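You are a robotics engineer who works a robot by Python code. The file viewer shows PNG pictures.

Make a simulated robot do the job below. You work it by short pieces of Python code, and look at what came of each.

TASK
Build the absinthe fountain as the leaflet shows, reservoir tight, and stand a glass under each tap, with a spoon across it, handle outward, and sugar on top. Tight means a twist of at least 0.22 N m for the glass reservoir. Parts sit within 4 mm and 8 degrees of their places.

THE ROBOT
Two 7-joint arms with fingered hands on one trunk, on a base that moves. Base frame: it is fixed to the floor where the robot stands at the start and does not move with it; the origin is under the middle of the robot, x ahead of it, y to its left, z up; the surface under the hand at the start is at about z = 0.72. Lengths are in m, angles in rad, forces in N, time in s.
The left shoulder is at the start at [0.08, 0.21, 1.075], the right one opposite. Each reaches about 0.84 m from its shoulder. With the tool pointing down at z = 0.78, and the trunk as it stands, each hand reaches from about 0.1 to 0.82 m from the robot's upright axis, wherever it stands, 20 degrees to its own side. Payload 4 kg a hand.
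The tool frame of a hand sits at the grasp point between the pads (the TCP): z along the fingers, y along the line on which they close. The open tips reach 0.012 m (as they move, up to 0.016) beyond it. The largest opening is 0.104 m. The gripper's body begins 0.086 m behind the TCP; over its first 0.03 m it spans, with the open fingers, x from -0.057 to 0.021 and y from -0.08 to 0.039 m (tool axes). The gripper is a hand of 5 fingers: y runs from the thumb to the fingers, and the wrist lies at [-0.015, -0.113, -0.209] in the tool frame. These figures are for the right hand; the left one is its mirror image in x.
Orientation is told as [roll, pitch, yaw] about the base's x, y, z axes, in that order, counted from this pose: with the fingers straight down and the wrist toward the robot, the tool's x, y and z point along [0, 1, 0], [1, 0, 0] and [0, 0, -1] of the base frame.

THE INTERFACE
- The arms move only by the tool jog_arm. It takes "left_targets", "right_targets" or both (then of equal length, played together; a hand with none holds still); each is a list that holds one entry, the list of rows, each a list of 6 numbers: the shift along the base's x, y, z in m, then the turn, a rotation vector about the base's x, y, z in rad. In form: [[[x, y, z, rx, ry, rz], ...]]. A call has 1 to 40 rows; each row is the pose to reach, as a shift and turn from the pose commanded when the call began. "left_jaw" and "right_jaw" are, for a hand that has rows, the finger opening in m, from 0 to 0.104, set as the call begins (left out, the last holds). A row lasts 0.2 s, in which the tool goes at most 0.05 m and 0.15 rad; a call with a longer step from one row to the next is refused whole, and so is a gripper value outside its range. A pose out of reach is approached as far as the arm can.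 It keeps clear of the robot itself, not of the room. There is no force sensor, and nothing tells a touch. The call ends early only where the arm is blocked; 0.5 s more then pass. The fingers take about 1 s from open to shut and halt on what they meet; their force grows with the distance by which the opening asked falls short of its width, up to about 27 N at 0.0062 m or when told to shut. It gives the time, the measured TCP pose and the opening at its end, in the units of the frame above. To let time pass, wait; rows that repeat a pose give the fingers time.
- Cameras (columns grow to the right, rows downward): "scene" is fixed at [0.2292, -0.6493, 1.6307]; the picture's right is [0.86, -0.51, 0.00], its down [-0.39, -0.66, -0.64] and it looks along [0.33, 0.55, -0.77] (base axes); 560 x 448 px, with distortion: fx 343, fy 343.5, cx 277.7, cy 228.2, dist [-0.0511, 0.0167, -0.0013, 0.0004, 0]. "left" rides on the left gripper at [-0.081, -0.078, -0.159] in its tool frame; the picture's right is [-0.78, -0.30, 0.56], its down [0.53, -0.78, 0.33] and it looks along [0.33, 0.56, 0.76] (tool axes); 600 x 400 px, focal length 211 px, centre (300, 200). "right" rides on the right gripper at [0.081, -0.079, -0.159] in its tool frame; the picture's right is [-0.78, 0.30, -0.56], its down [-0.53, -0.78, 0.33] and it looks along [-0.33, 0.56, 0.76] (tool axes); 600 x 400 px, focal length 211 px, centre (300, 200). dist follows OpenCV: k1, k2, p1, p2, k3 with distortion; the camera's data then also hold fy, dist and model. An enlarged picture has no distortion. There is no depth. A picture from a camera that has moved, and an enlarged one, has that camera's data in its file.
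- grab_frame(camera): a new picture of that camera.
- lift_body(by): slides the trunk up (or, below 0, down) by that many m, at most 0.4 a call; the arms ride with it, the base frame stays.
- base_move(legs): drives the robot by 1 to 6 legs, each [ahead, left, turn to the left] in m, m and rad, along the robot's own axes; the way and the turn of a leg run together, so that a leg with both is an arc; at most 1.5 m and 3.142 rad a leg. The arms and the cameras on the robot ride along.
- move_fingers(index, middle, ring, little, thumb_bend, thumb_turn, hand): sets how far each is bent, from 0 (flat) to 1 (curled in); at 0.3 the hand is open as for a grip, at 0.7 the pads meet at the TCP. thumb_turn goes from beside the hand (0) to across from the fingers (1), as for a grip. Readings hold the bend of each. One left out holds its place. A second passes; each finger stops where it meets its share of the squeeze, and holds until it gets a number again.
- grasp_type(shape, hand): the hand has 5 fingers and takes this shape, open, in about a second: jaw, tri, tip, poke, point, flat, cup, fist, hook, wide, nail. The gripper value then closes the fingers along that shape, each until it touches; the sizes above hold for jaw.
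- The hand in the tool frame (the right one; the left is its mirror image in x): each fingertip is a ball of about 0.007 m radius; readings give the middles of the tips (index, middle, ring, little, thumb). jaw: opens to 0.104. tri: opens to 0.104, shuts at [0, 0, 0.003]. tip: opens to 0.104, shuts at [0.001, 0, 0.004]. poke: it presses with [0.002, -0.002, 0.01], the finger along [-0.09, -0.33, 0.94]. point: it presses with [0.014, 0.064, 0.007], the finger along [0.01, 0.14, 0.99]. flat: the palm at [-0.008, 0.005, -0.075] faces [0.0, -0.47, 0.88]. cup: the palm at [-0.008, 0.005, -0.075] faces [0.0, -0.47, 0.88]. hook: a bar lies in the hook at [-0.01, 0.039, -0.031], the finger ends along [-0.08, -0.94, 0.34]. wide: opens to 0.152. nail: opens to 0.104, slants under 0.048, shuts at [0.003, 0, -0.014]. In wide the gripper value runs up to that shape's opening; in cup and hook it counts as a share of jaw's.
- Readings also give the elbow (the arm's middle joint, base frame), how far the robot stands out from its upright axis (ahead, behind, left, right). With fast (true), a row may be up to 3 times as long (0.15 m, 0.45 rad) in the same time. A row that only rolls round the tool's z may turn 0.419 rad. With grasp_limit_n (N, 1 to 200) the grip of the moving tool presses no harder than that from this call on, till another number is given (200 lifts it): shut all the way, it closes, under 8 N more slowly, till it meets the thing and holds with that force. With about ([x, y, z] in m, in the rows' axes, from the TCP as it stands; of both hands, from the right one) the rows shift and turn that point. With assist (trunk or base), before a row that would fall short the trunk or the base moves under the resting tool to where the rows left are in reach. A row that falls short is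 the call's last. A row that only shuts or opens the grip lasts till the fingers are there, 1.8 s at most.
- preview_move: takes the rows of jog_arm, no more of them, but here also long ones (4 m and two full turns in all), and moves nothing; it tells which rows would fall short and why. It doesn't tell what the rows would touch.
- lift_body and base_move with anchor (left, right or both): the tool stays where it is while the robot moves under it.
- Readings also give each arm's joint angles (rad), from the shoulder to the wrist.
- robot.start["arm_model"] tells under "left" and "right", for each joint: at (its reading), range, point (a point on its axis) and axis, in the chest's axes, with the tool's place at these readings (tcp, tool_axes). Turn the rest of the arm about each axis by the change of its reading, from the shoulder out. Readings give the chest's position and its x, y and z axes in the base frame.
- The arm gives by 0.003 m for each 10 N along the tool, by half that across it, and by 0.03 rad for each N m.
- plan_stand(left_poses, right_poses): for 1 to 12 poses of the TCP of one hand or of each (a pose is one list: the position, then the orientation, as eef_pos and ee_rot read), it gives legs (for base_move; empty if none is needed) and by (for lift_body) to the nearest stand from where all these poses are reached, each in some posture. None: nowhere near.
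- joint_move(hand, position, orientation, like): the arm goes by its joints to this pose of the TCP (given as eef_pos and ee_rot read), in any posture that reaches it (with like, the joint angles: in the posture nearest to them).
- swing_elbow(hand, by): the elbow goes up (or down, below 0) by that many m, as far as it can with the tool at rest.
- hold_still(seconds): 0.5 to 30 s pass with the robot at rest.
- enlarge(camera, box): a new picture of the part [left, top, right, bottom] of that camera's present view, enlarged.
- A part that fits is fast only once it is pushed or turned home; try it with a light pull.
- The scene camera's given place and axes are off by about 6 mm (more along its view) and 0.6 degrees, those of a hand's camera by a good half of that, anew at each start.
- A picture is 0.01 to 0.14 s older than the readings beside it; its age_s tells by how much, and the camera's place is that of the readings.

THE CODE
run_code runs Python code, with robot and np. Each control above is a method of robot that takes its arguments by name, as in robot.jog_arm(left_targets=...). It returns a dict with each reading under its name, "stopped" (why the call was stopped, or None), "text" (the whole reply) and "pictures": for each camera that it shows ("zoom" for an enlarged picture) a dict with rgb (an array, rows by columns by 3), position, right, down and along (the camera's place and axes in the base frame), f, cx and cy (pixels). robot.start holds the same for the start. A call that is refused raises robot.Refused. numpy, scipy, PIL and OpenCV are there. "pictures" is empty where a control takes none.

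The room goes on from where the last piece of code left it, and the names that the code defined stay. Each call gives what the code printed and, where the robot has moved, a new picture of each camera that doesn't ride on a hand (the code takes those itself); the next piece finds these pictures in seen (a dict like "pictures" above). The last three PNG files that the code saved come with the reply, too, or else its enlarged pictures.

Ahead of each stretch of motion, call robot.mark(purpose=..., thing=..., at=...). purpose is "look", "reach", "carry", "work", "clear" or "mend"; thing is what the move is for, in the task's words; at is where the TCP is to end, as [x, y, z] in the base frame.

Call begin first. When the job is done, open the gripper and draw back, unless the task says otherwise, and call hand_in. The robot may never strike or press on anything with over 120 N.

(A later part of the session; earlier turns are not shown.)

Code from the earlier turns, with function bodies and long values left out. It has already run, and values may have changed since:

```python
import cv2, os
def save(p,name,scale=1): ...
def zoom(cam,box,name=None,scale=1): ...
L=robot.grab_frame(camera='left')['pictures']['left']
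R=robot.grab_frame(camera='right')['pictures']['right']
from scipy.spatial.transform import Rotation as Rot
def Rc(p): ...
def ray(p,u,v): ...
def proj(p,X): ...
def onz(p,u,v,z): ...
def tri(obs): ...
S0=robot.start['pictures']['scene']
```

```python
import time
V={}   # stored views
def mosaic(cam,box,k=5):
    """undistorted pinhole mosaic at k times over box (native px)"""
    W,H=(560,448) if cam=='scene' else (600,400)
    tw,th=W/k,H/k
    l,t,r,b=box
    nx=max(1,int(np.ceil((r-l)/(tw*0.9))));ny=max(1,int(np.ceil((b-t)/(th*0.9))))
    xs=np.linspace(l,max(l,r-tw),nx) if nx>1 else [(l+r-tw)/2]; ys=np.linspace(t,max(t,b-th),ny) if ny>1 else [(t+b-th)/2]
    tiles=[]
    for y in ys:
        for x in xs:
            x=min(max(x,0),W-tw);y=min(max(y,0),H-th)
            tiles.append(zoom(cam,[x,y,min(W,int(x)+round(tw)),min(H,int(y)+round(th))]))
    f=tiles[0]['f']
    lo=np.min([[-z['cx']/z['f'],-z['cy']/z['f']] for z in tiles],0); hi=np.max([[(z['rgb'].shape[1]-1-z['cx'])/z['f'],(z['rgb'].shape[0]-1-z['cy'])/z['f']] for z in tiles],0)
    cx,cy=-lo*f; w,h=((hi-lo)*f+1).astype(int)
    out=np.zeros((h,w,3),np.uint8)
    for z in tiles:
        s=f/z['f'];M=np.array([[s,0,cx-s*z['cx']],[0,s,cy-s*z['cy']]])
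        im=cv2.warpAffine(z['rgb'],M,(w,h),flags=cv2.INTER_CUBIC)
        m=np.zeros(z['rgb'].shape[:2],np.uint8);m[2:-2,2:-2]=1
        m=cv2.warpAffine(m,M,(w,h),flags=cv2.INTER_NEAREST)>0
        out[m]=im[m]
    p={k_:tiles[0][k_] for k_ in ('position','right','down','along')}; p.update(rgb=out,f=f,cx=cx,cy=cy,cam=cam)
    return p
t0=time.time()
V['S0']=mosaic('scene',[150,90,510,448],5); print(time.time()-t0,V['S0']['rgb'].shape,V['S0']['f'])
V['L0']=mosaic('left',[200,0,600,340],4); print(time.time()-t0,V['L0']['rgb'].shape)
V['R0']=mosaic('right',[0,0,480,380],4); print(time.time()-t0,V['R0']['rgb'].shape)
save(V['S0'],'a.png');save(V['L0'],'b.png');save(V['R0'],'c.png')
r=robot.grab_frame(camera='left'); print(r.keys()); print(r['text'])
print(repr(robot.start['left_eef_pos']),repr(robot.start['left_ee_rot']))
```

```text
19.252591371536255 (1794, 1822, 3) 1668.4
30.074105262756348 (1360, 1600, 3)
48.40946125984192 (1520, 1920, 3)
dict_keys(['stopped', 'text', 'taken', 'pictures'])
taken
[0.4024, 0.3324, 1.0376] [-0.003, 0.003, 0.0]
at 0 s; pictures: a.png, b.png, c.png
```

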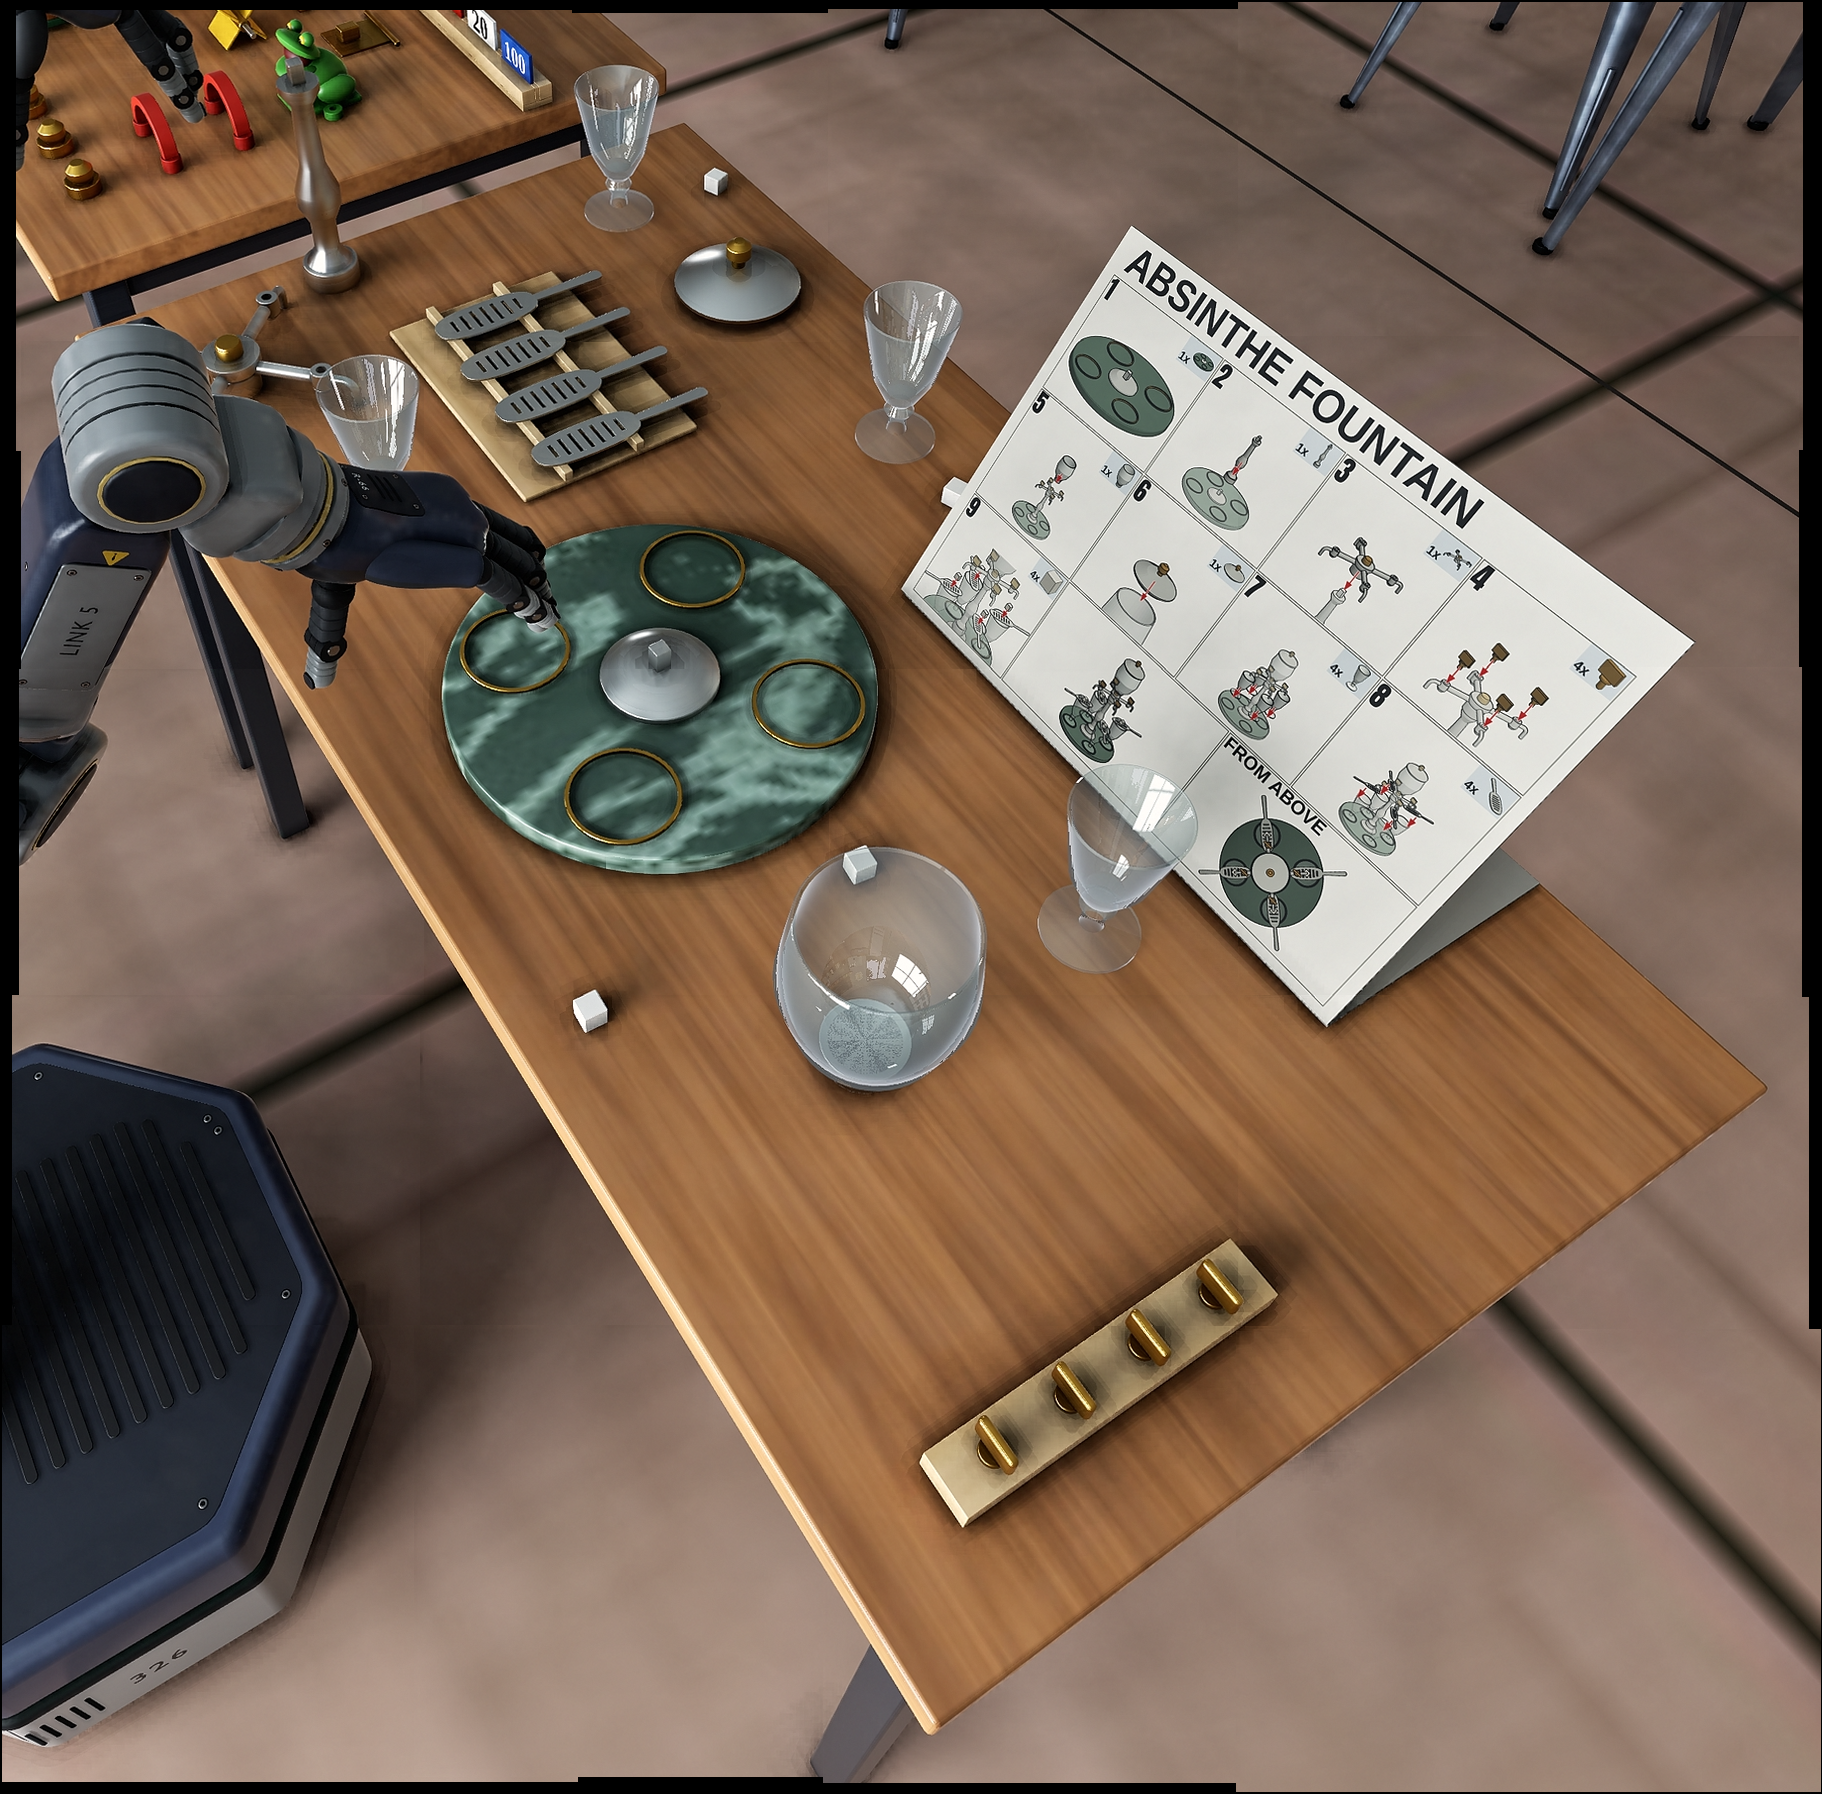

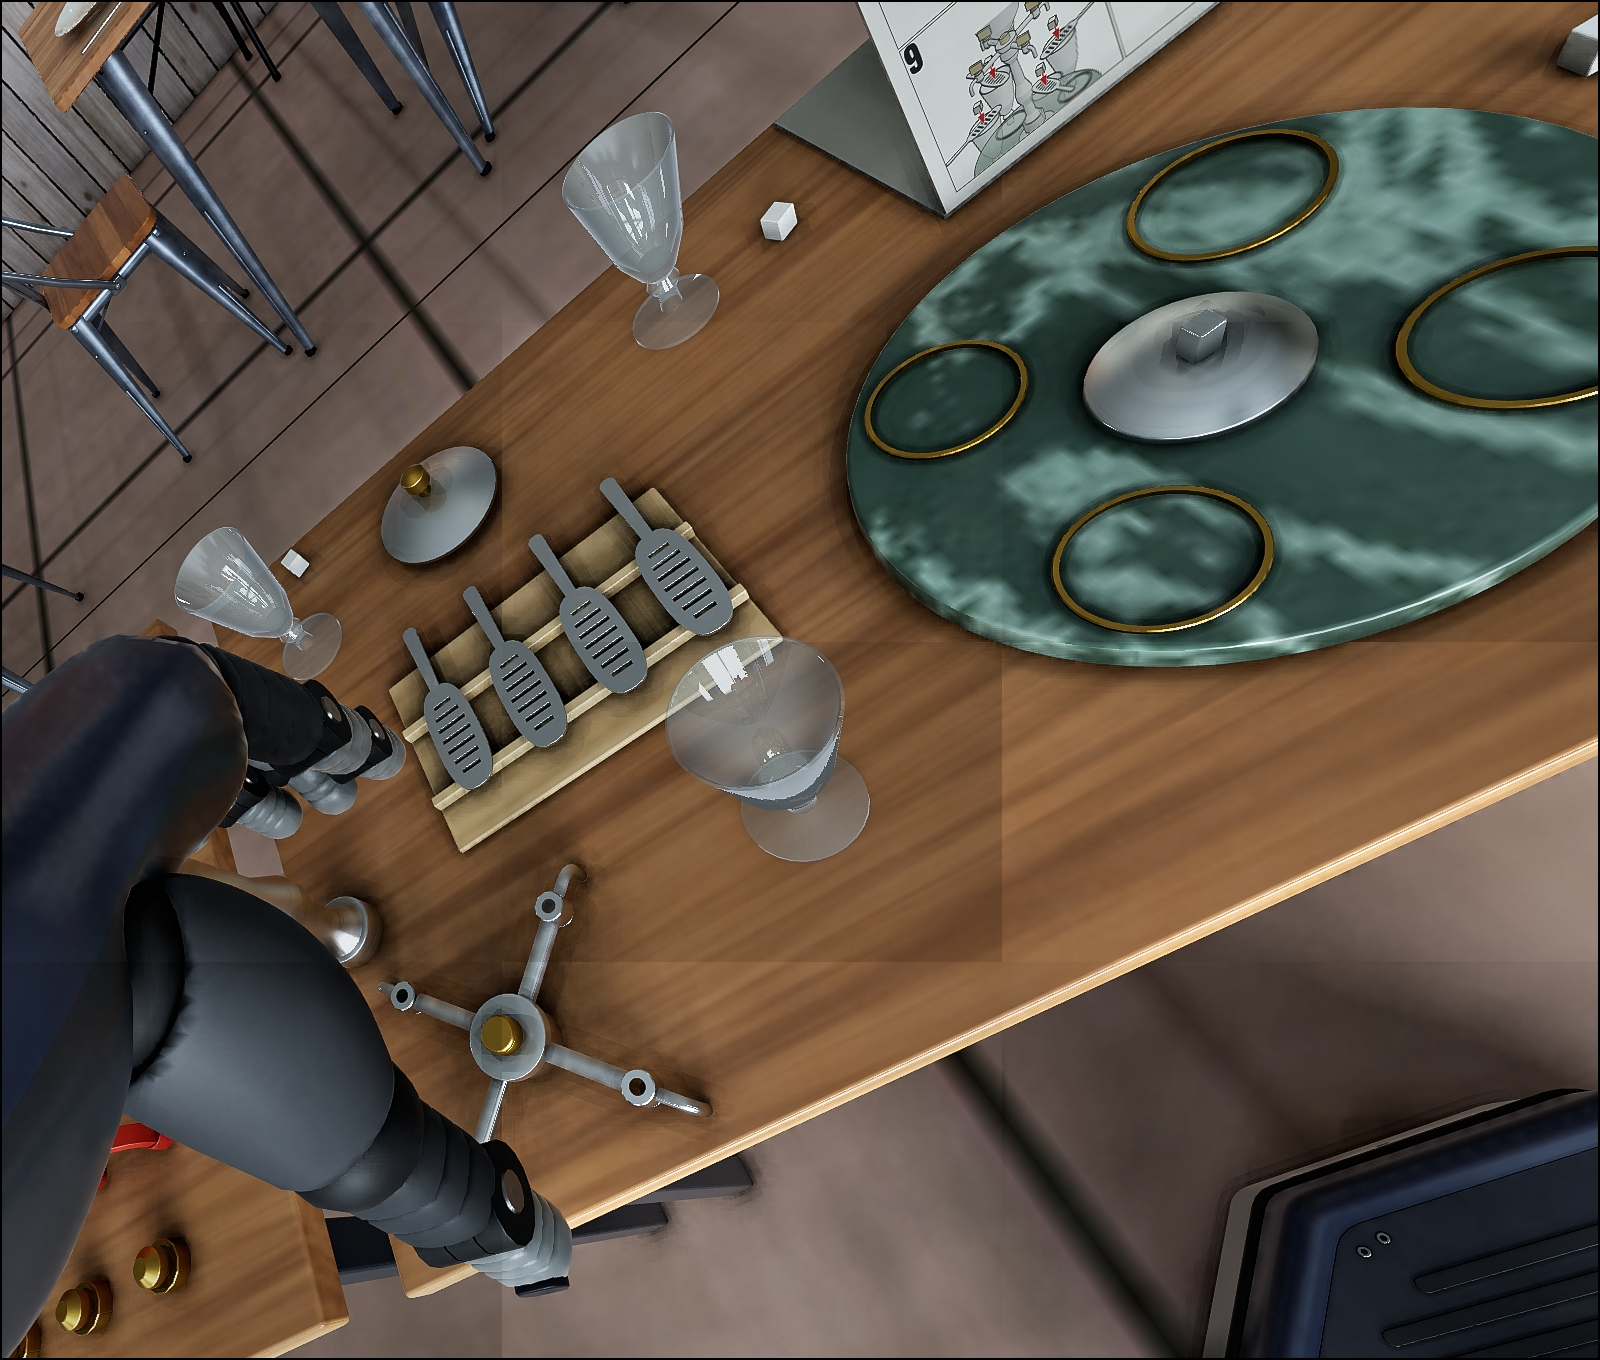

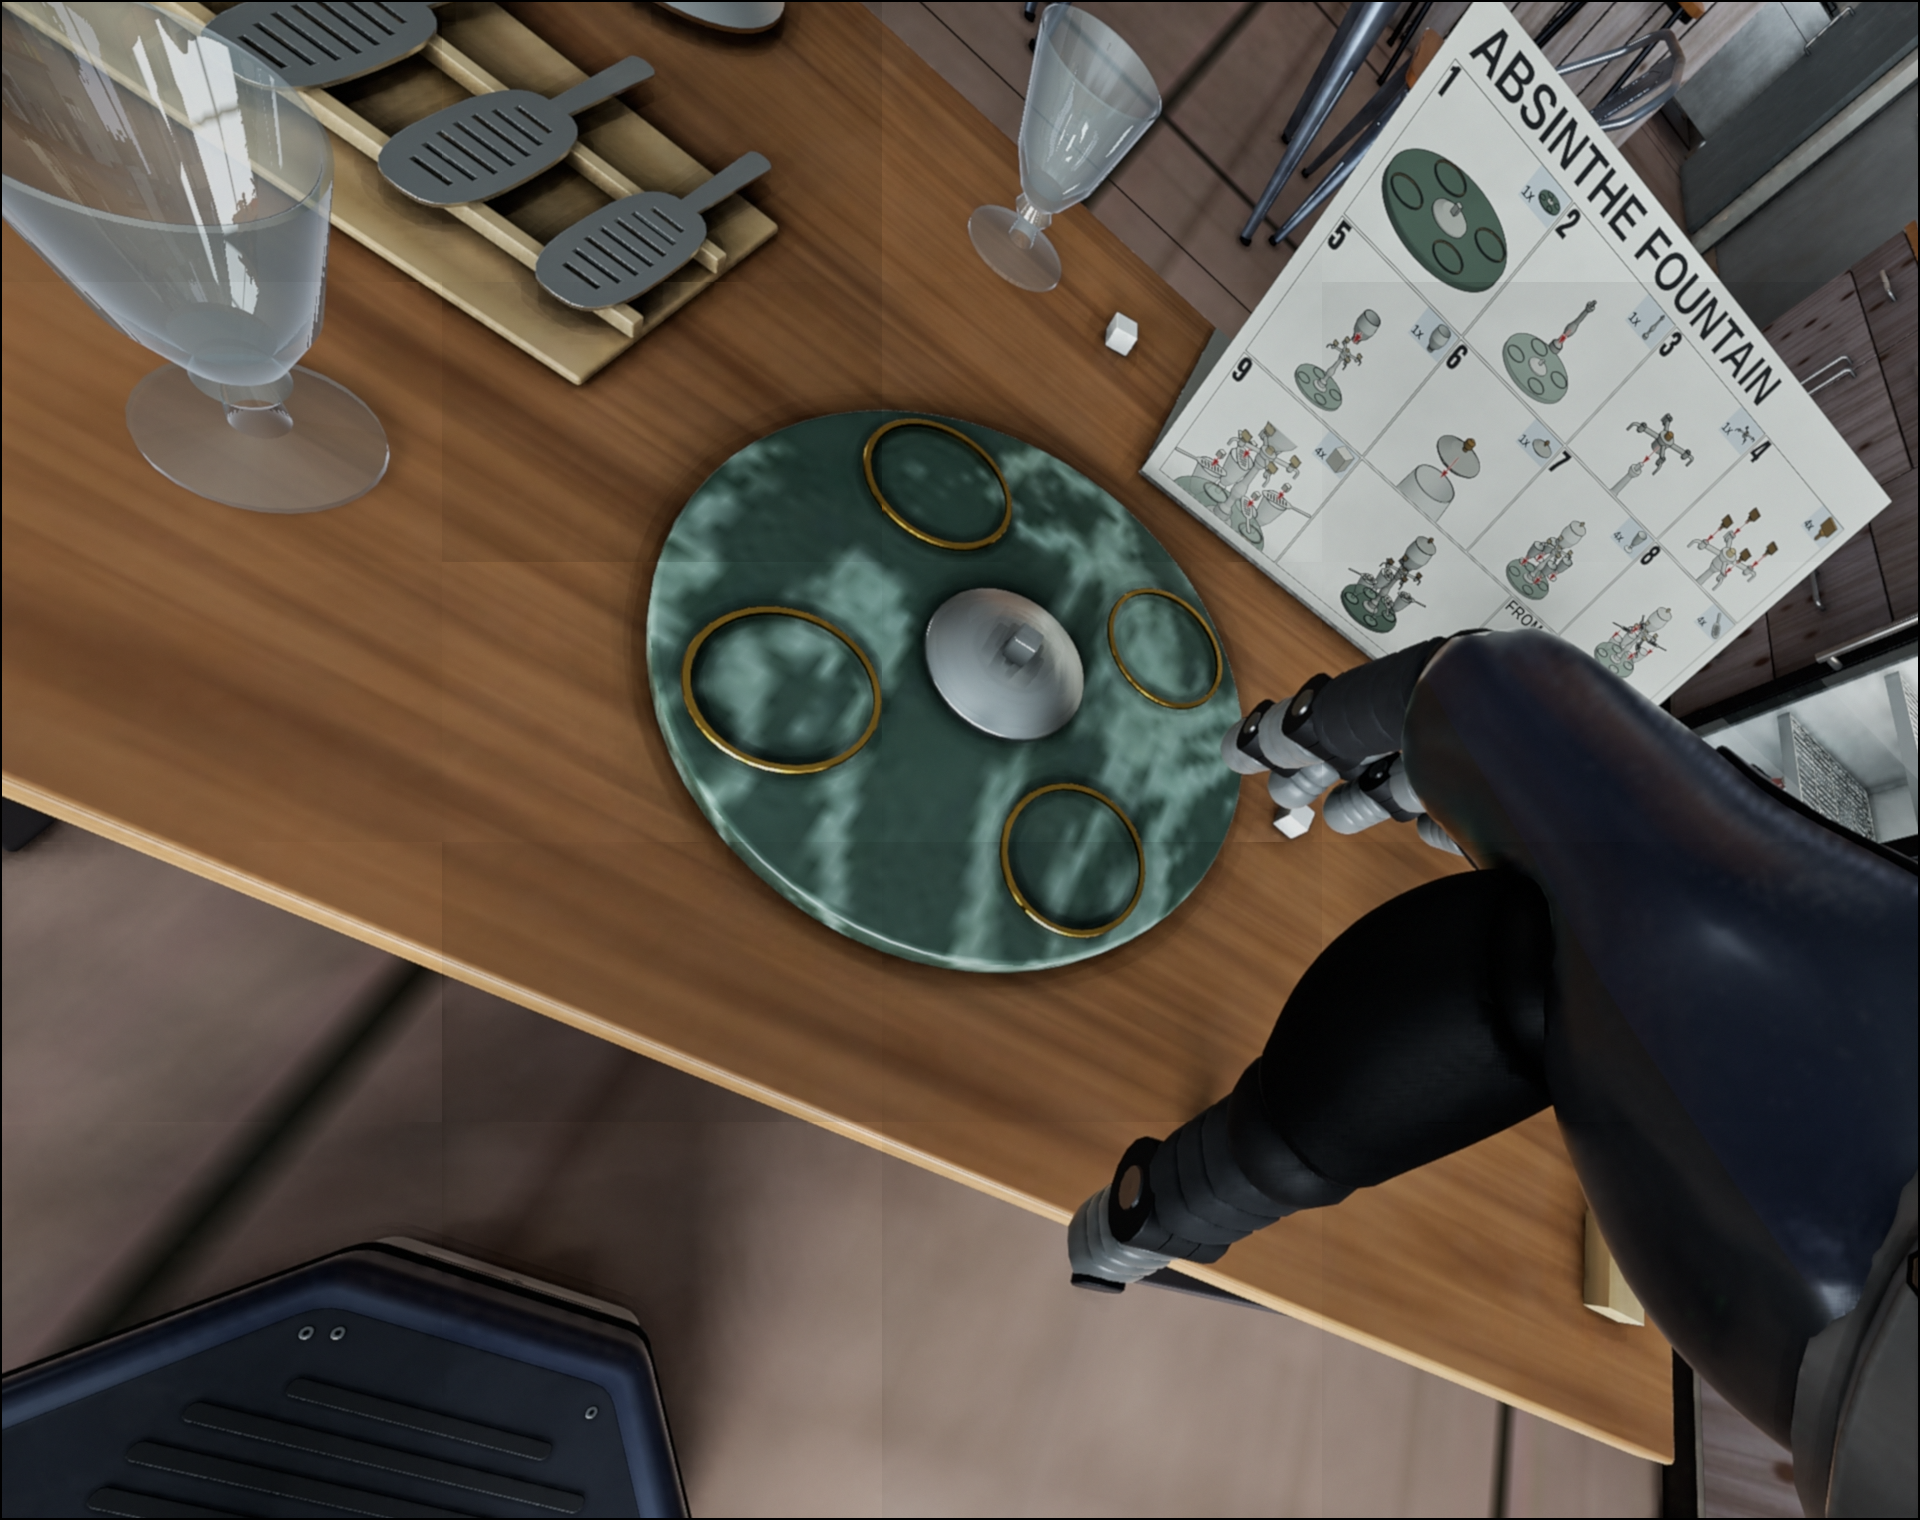

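```python
V['S0']['cam']='scene'
CAL={c:np.zeros(6) for c in ('scene','left','right')}; VD={}
OBS={}  # point name -> list of (view,u,v,sigma px)
ZG={}   # point name -> level group
def cor(name_or_p,cal=None,vd=None):
    p=V[name_or_p] if isinstance(name_or_p,str) else name_or_p
    c=(CAL if cal is None else cal)[p['cam']].copy()
    if isinstance(name_or_p,str): c=c+(VD if vd is None else vd).get(name_or_p,0)
    R=Rc(p);R2=R@Rot.from_rotvec(c[3:]).as_matrix()
    q=dict(p);q.update(position=np.array(p['position'])+R@c[:3],right=R2[:,0],down=R2[:,1],along=R2[:,2]);return q
def add(n,sig=1.5,grp=None,**kw):
    OBS.setdefault(n,[]); OBS[n]=[o for o in OBS[n] if o[0] not in kw]+[(k,u,v,sig) for k,(u,v) in kw.items()]
    if grp: ZG[n]=grp
PT={};LEV={}
from scipy.sparse import lil_matrix
def BA(verbose=True,extra=None):
    global CAL,VD,PT,LEV
    names=[n for n in OBS if len(OBS[n])>=2]; views=sorted({o[0] for n in names for o in OBS[n] if V[o[0]]['cam']!='scene'})
    groups=sorted({ZG[n] for n in names if n in ZG}); cams=['scene','left','right']
    X0=np.array([PT[n] if n in PT else tri([(cor(o[0]),o[1],o[2]) for o in OBS[n]])[0] for n in names])
    g0=[np.median([X0[i,2] for i,n in enumerate(names) if ZG.get(n)==g]) for g in groups]
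    x0=np.r_[np.concatenate([CAL[c] for c in cams]),np.concatenate([VD.get(v,np.zeros(6)) for v in views]),g0,X0.ravel()]
    nv=len(views);o_g=18+6*nv;o_p=o_g+len(groups)
    byv={}
    for i,n in enumerate(names):
        for v,u,w,s in OBS[n]: byv.setdefault(v,[]).append((i,u,w,s))
    byv={v:np.array(a) for v,a in byv.items()}
    gi=np.array([(i,groups.index(ZG[n])) for i,n in enumerate(names) if n in ZG],int).reshape(-1,2)
    sg=dict(scene=[.004,.004,.007,.007,.007,.007],left=[.0022,.0022,.0035,.004,.004,.004],right=[.0022,.0022,.0035,.004,.004,.004])
    def un(x): return {c:x[6*i:6*i+6] for i,c in enumerate(cams)},{v:x[18+6*i:24+6*i] for i,v in enumerate(views)},x[o_g:o_p],x[o_p:].reshape(-1,3)
    def res(x):
        cal,vd,g,X=un(x);r=[cal[c]/sg[c] for c in cams]+[vd[v]/np.array(VSIG) for v in views]
        if len(gi): r.append((X[gi[:,0],2]-g[gi[:,1]])/.0005)
        for v,a in byv.items():
            e=((proj(cor(v,cal,vd),X[a[:,0].astype(int)])-a[:,1:3])/a[:,3:4]).ravel()
            r.append(np.sign(e)*np.sqrt(2*4*(np.sqrt(1+e**2/4)-1)))
        if extra: r.append(extra(cal,vd))
        return np.concatenate(r)
    m=len(res(x0));Sp=lil_matrix((m,len(x0)),dtype=int);k=0
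    for i in range(o_g): Sp[i,i]=1
    k=o_g
    for i,j in gi: Sp[k,o_p+3*i+2]=1;Sp[k,o_g+j]=1;k+=1
    for v,a in byv.items():
        ci=6*cams.index(V[v]['cam'])
        for row in a:
            i=int(row[0]);Sp[k:k+2,ci:ci+6]=1;Sp[k:k+2,o_p+3*i:o_p+3*i+3]=1
            if v in views: j=18+6*views.index(v);Sp[k:k+2,j:j+6]=1
            k+=2
    if k<m: Sp[k:,:o_g]=1
    from scipy.optimize._numdiff import approx_derivative,group_columns
    from scipy.sparse.linalg import spsolve
    import scipy.sparse as sp
    Sp=Sp.tocsr();gr=group_columns(Sp);x=x0.copy()
    for it in range(25):
        r=res(x);J=approx_derivative(res,x,method='2-point',abs_step=1e-7,f0=r,sparsity=(Sp,gr))
        H=(J.T@J+sp.eye(len(x))*1e-3).tocsc();dx=-spsolve(H,J.T@r);x=x+dx
        if np.abs(dx).max()<2e-6: break
    CAL,vd,g,X=un(x);VD.update(vd);LEV=dict(zip(groups,g));PT.update(dict(zip(names,X)))
    cov=np.linalg.inv(H.toarray());sd=np.sqrt(np.diag(cov))
    bad=[]
    for v,a in byv.items():
        e=np.linalg.norm(proj(cor(v),X[a[:,0].astype(int)])-a[:,1:3],axis=1)
        if verbose: print(v,len(a),'med px %.2f max %.1f'%(np.median(e),e.max()),VD.get(v,np.zeros(1))*1000 if v in VD else '')
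        bad+=[(names[int(a[i,0])],v,round(e[i],1)) for i in range(len(a)) if e[i]>3.5*a[i,3]]
    if verbose:
        for i,c in enumerate(cams): print(c,(CAL[c]*1000).round(1),'sd',(sd[6*i:6*i+6]*1000).round(1))
        print(LEV,'bad',bad)
    return bad
VSIG=[.0007]*3+[.0012]*3
add('bd1',S0=(526,497),L0=(781,636),R0=(579,376),grp='board')
add('bd2',S0=(696,427),L0=(655,488),R0=(777,225),grp='board')
add('bd3',S0=(389,331),L0=(462,850),grp='board');add('bd4',S0=(554,271),L0=(388,691),grp='board')
add('lf1',S0=(902,591),L0=(946,213),R0=(1142,469));add('lf2',S0=(1693,642),R0=(1891,501))
add('peg',S0=(658,647),L0=(1203,323),R0=(1026,637));add('tc',3,S0=(933,1728),R0=(1672,1460))
add('stud',S0=(228,343),L0=(499,1035))
add('sc1',S0=(208,1119),R0=(306,1333),L0=(1364,1252),grp='rb');add('sc2',S0=(218,1130),R0=(338,1333),L0=(1383,1238),grp='rb');add('sc3',S0=(286,1294),R0=(591,1413),grp='rb')
BA()
for n in PT: print(n,PT[n])
```

```text
S0 12 med px 0.59 max 1.7 
L0 9 med px 0.80 max 1.2 [-0.1293 -0.1922 -0.0431  0.2286 -0.0895 -0.357 ]
R0 9 med px 0.79 max 2.1 [-0.131   0.0905 -0.0229 -0.1986  0.0137  0.1706]
scene [-0.5  3.2  2.5 -8.2 -8.3 -4.2] sd [3.2 2.9 6.  2.7 2.9 3. ]
left [-1.3 -1.9 -1.1  2.5 -1.  -4. ] sd [1.9 1.8 2.5 3.  3.2 2.7]
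right [-1.3  0.9 -0.6 -2.2  0.2  1.9] sd [1.8 1.8 2.4 3.  3.  2.6]
{'board': np.float64(0.7385321573468513), 'rb': np.float64(0.26824591306612333)} bad []
bd1 [0.6045 0.1913 0.7385]
bd2 [0.7572 0.1944 0.7386]
bd3 [0.5975 0.4236 0.7387]
bd4 [0.7539 0.429  0.7384]
lf1 [ 0.7959 -0.0304  0.7377]
lf2 [ 0.9541 -0.4368  0.9927]
peg [ 0.5972 -0.0193  0.7794]
tc [ 0.3988 -0.6126  0.7277]
stud [0.4644 0.4299 0.7769]
sc1 [0.2088 0.0903 0.2682]
sc2 [0.213  0.0756 0.2682]
sc3 [ 0.2094 -0.0861  0.2683]
at 0 s; pictures: none, as the robot has not moved
```

```python
def ortho(p,O,e1,e2,w,h,res):
    """picture of the plane O + a*e1 + b*e2, a along columns, b along rows"""
    a,b=np.meshgrid((np.arange(w)-(w-1)/2)*res,(np.arange(h)-(h-1)/2)*res)
    X=np.array(O)+a[...,None]*np.array(e1)+b[...,None]*np.array(e2)
    c=(X.reshape(-1,3)-p['position'])@Rc(p)
    uv=proj(p,X.reshape(-1,3)); uv[c[:,2]<0.01]=-1e4
    uv=uv.reshape(h,w,2).astype(np.float32)
    return cv2.remap(p['rgb'],uv[...,0],uv[...,1],cv2.INTER_CUBIC,borderValue=0)
def top(p,cx,cy,z,w,h,res): return ortho(p,[cx,cy,z],[0,-1,0],[-1,0,0],w,h,res)
def hp(im,s1=1.2,s2=8):
    g=cv2.cvtColor(im,cv2.COLOR_RGB2GRAY).astype(np.float32);return cv2.GaussianBlur(g,(0,0),s1)-cv2.GaussianBlur(g,(0,0),s2)
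def pmatch(ref,oth,X,e1,e2,size=.036,res=.0005,srch=.005,thr=.8):
    n=int(size/res)|1;m=int(srch/res)
    A=ortho(cor(ref),X,e1,e2,n+2*m,n+2*m,res);B=ortho(cor(oth),X,e1,e2,n+2*m,n+2*m,res)
    if (A.max(2)==0).mean()>.01 or (B.max(2)==0).mean()>.01: return None
    a=hp(A)[m:-m,m:-m];b=hp(B)
    if a.std()<1.0: return None
    c=cv2.matchTemplate(b,a,cv2.TM_CCOEFF_NORMED);j,i=np.unravel_index(c.argmax(),c.shape)
    if c.max()<thr or min(i,j)<2 or max(i,j)>2*m-2: return None
    s=c[j-1:j+2,i-1:i+2];g=np.array([s[1,2]-s[1,0],s[2,1]-s[0,1]])/2
    hxy=(s[2,2]+s[0,0]-s[0,2]-s[2,0])/4;H=np.array([[s[1,2]+s[1,0]-2*s[1,1],hxy],[hxy,s[2,1]+s[0,1]-2*s[1,1]]])
    ev=np.linalg.eigvalsh(-H)
    if ev[0]<0.15*ev[1] or ev[0]<.004: return None
    d=(np.array([i-m,j-m])-np.linalg.solve(H,g))*res
    return proj(cor(oth),np.array(X)+d[0]*np.array(e1)+d[1]*np.array(e2))[0],c.max(),d
PATCH={}
def addpatches(view,ref='S0',srch=.005,only=None,sig=1.0):
    k=0
    for n,(X,e1,e2,grp) in PATCH.items():
        if only and not n.startswith(only): continue
        Xn=PT.get(n,X)
        if n in OBS:
            o=[o for o in OBS[n] if o[0]==ref][0];oo,d=ray(cor(ref),o[1],o[2]);Xn=oo+d*((Xn-oo)@d);uv0=o[1:3]
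        else: uv0=proj(cor(ref),Xn)[0]
        r=pmatch(ref,view,Xn,e1,e2,srch=srch)
        if r is None: continue
        add(n,sig,grp,**{ref:tuple(uv0),view:tuple(r[0])});k+=1
    print(view,'matched',k)
ex,ey=np.array([1.,0,0]),np.array([0,1.,0]);ez=np.array([0,0,1.])
for i in range(-5,6):
    for j in range(-5,6):
        r_=np.hypot(i,j)*.028
        if .06<r_<.128: PATCH[f'm{i}_{j}']=(np.array([.597+i*.028,-.019+j*.028,.745]),ex,ey,'marble')
lf3=onz(cor('S0'),1326,1024,.7377);a1=(lf3-PT['lf1']);a2=PT['lf2']-lf3;print(lf3,a1,a2)
e1=a1/np.linalg.norm(a1);e2=a2-e1*(a2@e1);e2/=np.linalg.norm(e2)
for i in range(1,10):
    for j in range(1,8): PATCH[f'l{i}_{j}']=(PT['lf1']+a1*i/10+a2*j/8,e1,e2,None)
for i,y in enumerate([.22,.28,.338,.396]):
    for j,x in enumerate([.645,.665,.69,.715,.78]): PATCH[f's{i}_{j}']=(np.array([x,y,.752]),ex,ey,'spoon')
for v in ('L0','R0'): addpatches(v,srch=.008)
BA()
ims=[top(cor(v),.68,.12,.745,900,640,.001) for v in ('S0','L0','R0')]
save(np.vstack(ims[:2]),'a.png');save(ims[2],'b.png')
```

```text
[ 0.8084 -0.4407  0.7377] [ 0.0125 -0.4104 -0.    ] [0.1458 0.0039 0.255 ]
L0 matched 20
R0 matched 73
S0 89 med px 0.12 max 2.2 
L0 29 med px 0.27 max 1.8 [-0.1246 -0.2026 -0.0254  0.126   0.135  -0.4198]
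R0 82 med px 0.10 max 2.1 [-0.1439  0.1343 -0.0365 -0.3357  0.0837  0.0871]
scene [  0.2   2.1   2.3 -10.4  -8.7  -2.3] sd [2.9 2.6 5.4 1.9 2.4 2.4]
left [-1.2 -2.  -0.6  1.4  1.5 -4.7] sd [1.8 1.7 2.3 2.3 2.6 2.4]
right [-1.4  1.3 -0.9 -3.7  0.9  1. ] sd [1.7 1.6 2.3 2.4 2.4 2.4]
{'board': np.float64(0.7370424061983902), 'marble': np.float64(0.7475641835928255), 'rb': np.float64(0.26951562424349124), 'spoon': np.float64(0.7478154462426332)} bad []
at 0 s; pictures: a.png, b.png
```

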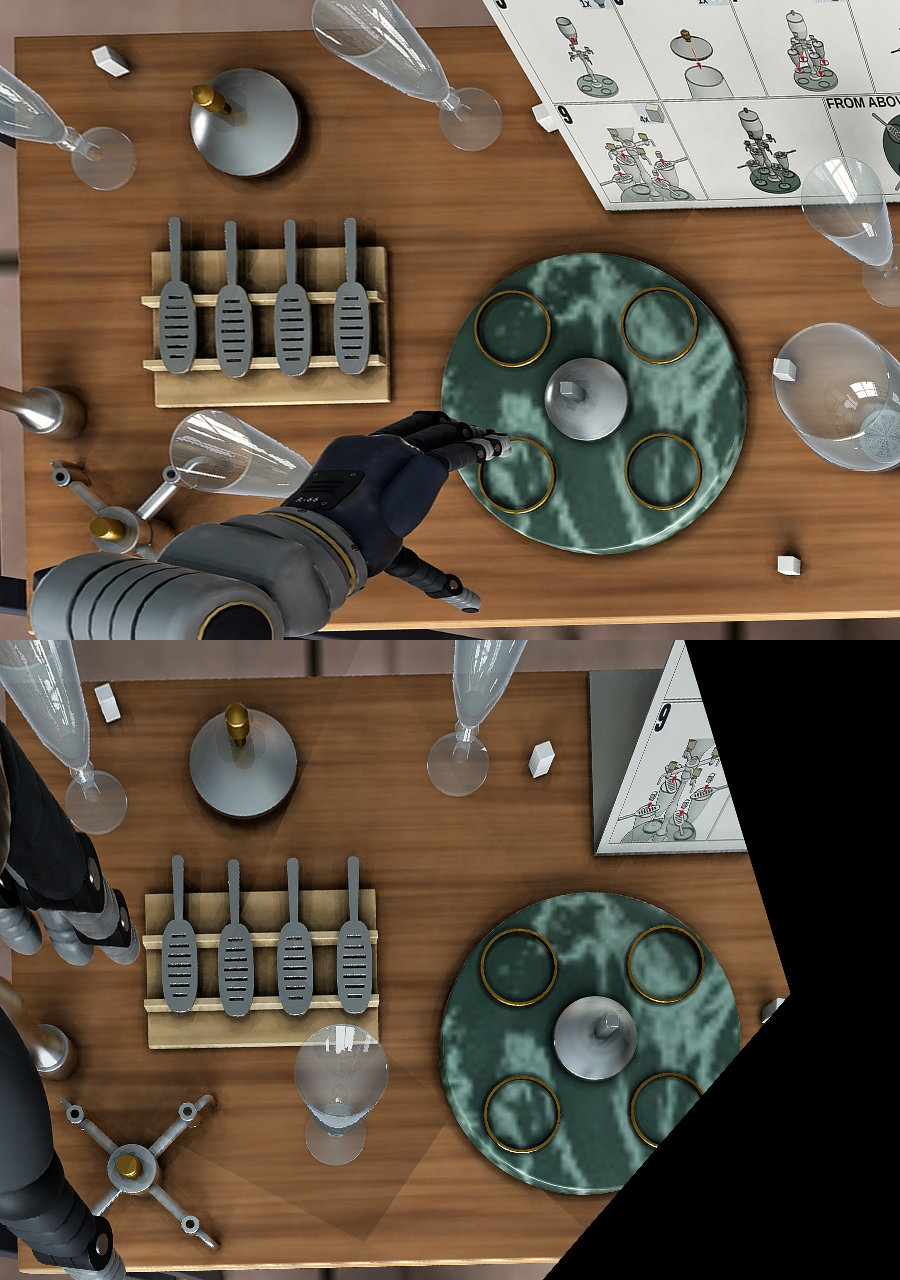

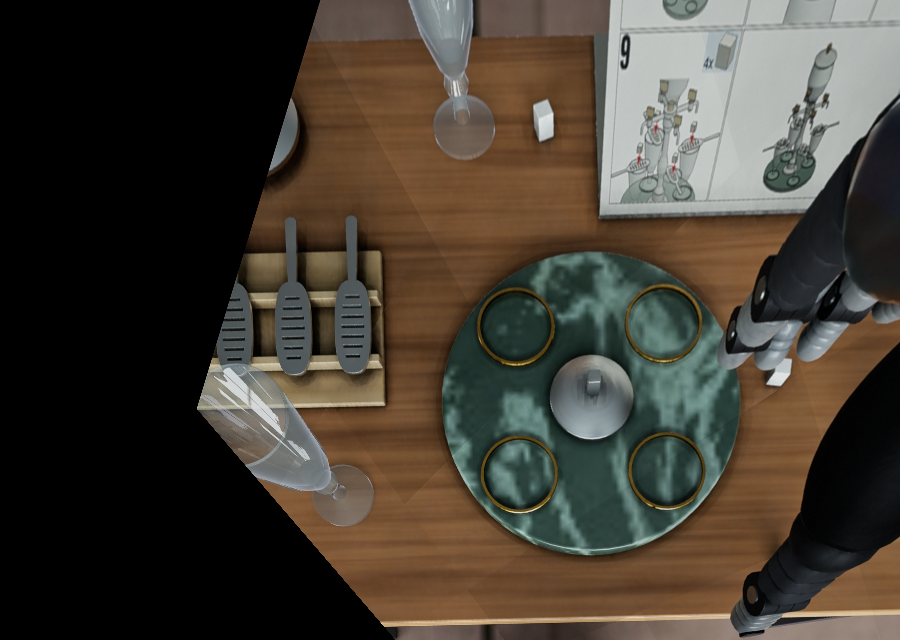

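```python
R0m=np.array([[0,1,0],[1,0,0],[0,0,-1.]]).T
def Rtool(rpy): return Rot.from_euler('xyz',rpy).as_matrix()@R0m
def rpy(R): return Rot.from_matrix(R@R0m.T).as_euler('xyz')
ST=dict(robot.start)
def pose(h,st=None):
    st=st or ST; return np.array(st[h+'_eef_pos']),Rtool(st[h+'_ee_rot'])
def tips(h,st=None):
    st=st or ST; p,R=pose(h,st); return p+np.array(st[h+'_fingertips'])@R.T
def look(p,X,span,n=400):
    """virtual camera at p's place, aimed at X, span metres wide, base z up"""
    o=np.array(p['position']);d=np.array(X)-o;D=np.linalg.norm(d);d/=D
    r=np.cross(d,ez) if abs(d[2])<.97 else np.cross(d,ex); r/=np.linalg.norm(r);dn=np.cross(d,r)
    q=dict(position=o,right=r,down=dn,along=d,f=n*D/span,cx=(n-1)/2,cy=(n-1)/2)
    q['rgb']=ortho(p,X,r,dn,n,n,span/n);return q
def draw(q,curves=(),pts=(),balls=(),col=(255,0,0)):
    im=q['rgb'].copy()
    for c in curves: cv2.polylines(im,[(proj(q,c)*16).astype(np.int32)],False,col,1,cv2.LINE_AA,4)
    for X in pts:
        u,v=proj(q,X)[0];cv2.drawMarker(im,(int(round(u)),int(round(v))),(0,255,0),cv2.MARKER_CROSS,9,1)
    for X,r in balls:
        u,v=proj(q,X)[0];rr=r*q['f']/np.linalg.norm(X-q['position']);cv2.circle(im,(int(u*16),int(v*16)),int(rr*16),(255,255,0),1,cv2.LINE_AA,4)
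    return im
def grid(ims,nc):
    ims=list(ims)
    while len(ims)%nc: ims.append(np.zeros_like(ims[0]))
    return np.vstack([np.hstack(ims[i:i+nc]) for i in range(0,len(ims),nc)])
ims=[]
for v,h in (('L0','left'),('R0','right'),('S0','right'),('S0','left')):
    T=tips(h)
    for X in (T[1],T[4]): ims.append(draw(look(cor(v),X,.08,320),balls=[(t,.007) for t in T]))
save(grid(ims,4),'a.png')
```

```text
at 0 s; pictures: a.png
```

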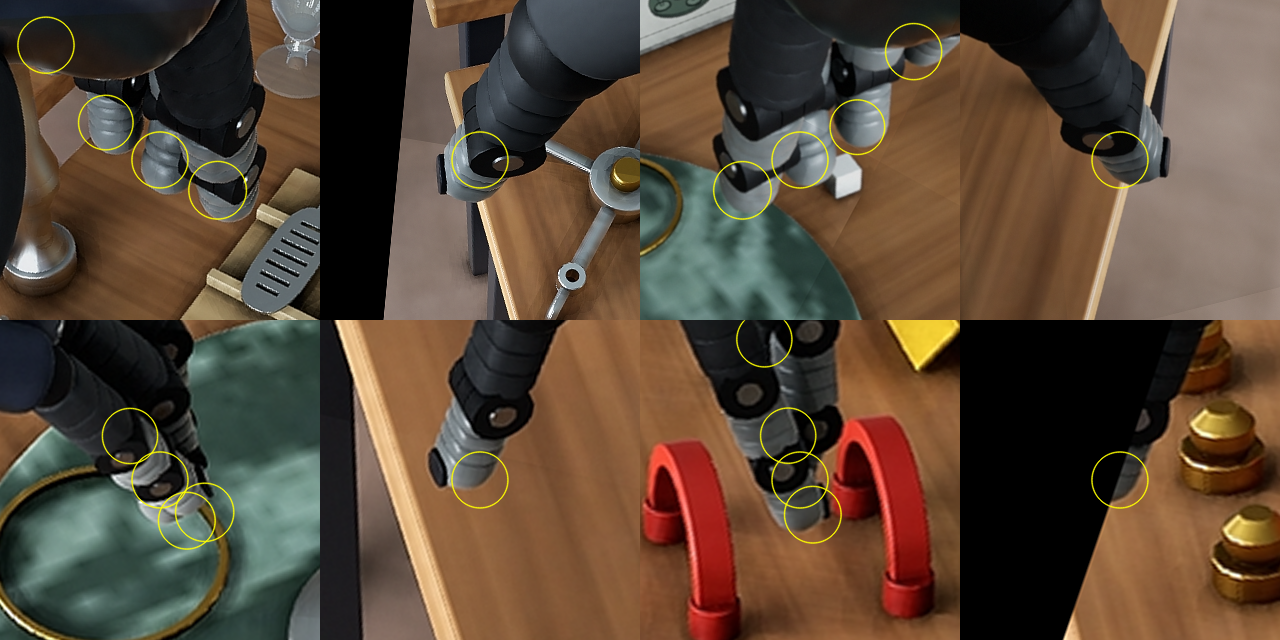

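```python
AM=robot.start['arm_model']
def fk(h,q):
    m=AM[h];R=np.eye(3);t=np.zeros(3);pts=[];axs=[]
    for i in range(7):
        a=np.array(m['axis'][i]);a=a/np.linalg.norm(a);p=np.array(m['point'][i])
        pts.append(R@p+t);axs.append(R@a)
        Ri=Rot.from_rotvec(a*(q[i]-m['at'][i])).as_matrix()
        t=R@(p-Ri@p)+t;R=R@Ri
    Rt=np.array(m['tool_axes']).T;u,s,vt=np.linalg.svd(Rt)
    return R@np.array(m['tcp'])+t,R@(u@vt),np.array(pts),np.array(axs)
def chest(st=None):
    st=st or ST;return np.array(st['chest position']),np.array(st['chest axes']).T
def ik(h,p,R,q0,ch=None,w=.02,it=150):
    cp,cR=ch or chest();p=cR.T@(np.array(p)-cp);R=cR.T@R;q=np.array(q0,float);rg=np.array(AM[h]['range']);mid=rg.mean(1);half=(rg[:,1]-rg[:,0])/2
    for k in range(it):
        pp,RR,pts,axs=fk(h,q);e=np.r_[p-pp,.25*Rot.from_matrix(R@RR.T).as_rotvec()]
        J=np.vstack([np.cross(axs,pp-pts).T,.25*axs.T]);free=np.ones(7)
        for _ in range(3):
            Jf=J*free;Ji=Jf.T@np.linalg.inv(Jf@Jf.T+1e-4*np.eye(6))
            g=-((q-mid)/half)**5*w*10*(k<it-15)
            dq=Ji@e+(np.eye(7)-Ji@Jf)@(g*free);dq*=min(1,.2/np.abs(dq).max()) if np.abs(dq).max()>0 else 1
            hit=((q+dq<rg[:,0])|(q+dq>rg[:,1]))&(free>0)
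            if not hit.any(): break
            free[hit]=0;q=np.where(hit,np.clip(q+dq,rg[:,0],rg[:,1]),q)
        q=np.clip(q+dq*free,rg[:,0],rg[:,1])
    pp,RR,pts,axs=fk(h,q);err=np.linalg.norm(p-pp)+.25*np.linalg.norm(Rot.from_matrix(R@RR.T).as_rotvec())
    return q,err,(half-np.abs(q-mid)).min(),pts@cR.T+cp
def CH(x=0,y=0,dz=0,hd=0): return np.array([x,y,1.075+dz]),Rot.from_euler('z',hd).as_matrix()
def Rdown(yaw,roll=0,pitch=0):
    """degrees; yaw about base z; roll about the pinch axis (right hand: - lays the fingers over with the index up... ) """
    return Rtool(np.radians([roll,pitch,yaw]))
ims=[look(cor('S0'),[.585,.525,.76],.09,450)['rgb'],look(cor('S0'),[.585,.525,.91],.09,450)['rgb'],look(cor('S0'),[.597,-.019,.77],.05,450)['rgb']]
save(grid(ims,3),'a.png')
V['S0a']=zoom('scene',[195,90,235,122]);V['S0a']['cam']='scene'
save(V['S0a'],'b.png',2)
for dz in (0,.1,.2,.3):
    for yaw in (0,-30,-60):
        out=[]
        for p in ([.585,.525,.92],[.597,-.019,1.0]):
            q,e,m,pts=ik('left',p,Rdown(yaw),ST['left_joint angles'],CH(0,0,dz));out.append((round(e,3),round(m,2)))
        print(dz,yaw,out,q.round(2))
```

```text
0 0 [(np.float64(0.0), np.float64(0.68)), (np.float64(0.0), np.float64(0.44))] [ 0.1   1.71 -1.27  1.18  1.03 -1.57  1.  ]
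0 -30 [(np.float64(0.0), np.float64(0.48)), (np.float64(0.0), np.float64(0.55))] [ 0.2   1.61 -1.12  1.18  1.17 -1.41  0.4 ]
0 -60 [(np.float64(0.031), np.float64(0.0)), (np.float64(0.0), np.float64(0.58))] [ 0.18  1.58 -1.01  0.99  1.44 -1.42 -0.28]
0.1 0 [(np.float64(0.0), np.float64(0.79)), (np.float64(0.0), np.float64(0.56))] [ 0.14  1.52 -1.37  1.27  0.88 -1.45  1.1 ]
0.1 -30 [(np.float64(0.0), np.float64(0.48)), (np.float64(0.0), np.float64(0.74))] [ 0.24  1.41 -1.22  1.28  1.03 -1.27  0.45]
0.1 -60 [(np.float64(0.03), np.float64(0.0)), (np.float64(0.0), np.float64(0.74))] [ 0.23  1.37 -1.09  1.09  1.35 -1.27 -0.3 ]
0.2 0 [(np.float64(0.0), np.float64(0.78)), (np.float64(0.0), np.float64(0.65))] [ 0.13  1.23 -1.34  1.25  0.61 -1.36  1.1 ]
0.2 -30 [(np.float64(0.0), np.float64(0.28)), (np.float64(0.0), np.float64(0.86))] [ 0.24  1.14 -1.21  1.26  0.81 -1.15  0.4 ]
0.2 -60 [(np.float64(0.046), np.float64(0.0)), (np.float64(0.0), np.float64(0.87))] [ 0.23  1.15 -1.1   1.07  1.21 -1.14 -0.39]
0.3 0 [(np.float64(0.0), np.float64(0.47)), (np.float64(0.0), np.float64(0.79))] [ 0.06  0.92 -1.15  1.12  0.28 -1.21  1.  ]
0.3 -30 [(np.float64(0.021), np.float64(0.0)), (np.float64(0.0), np.float64(1.02))] [ 0.18  0.9  -1.11  1.13  0.61 -0.99  0.29]
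0.3 -60 [(np.float64(0.077), np.float64(0.0)), (np.float64(0.0), np.float64(0.9))] [ 0.17  0.96 -1.03  0.93  1.1  -1.   -0.55]
at 0 s; pictures: a.png, b.png
```

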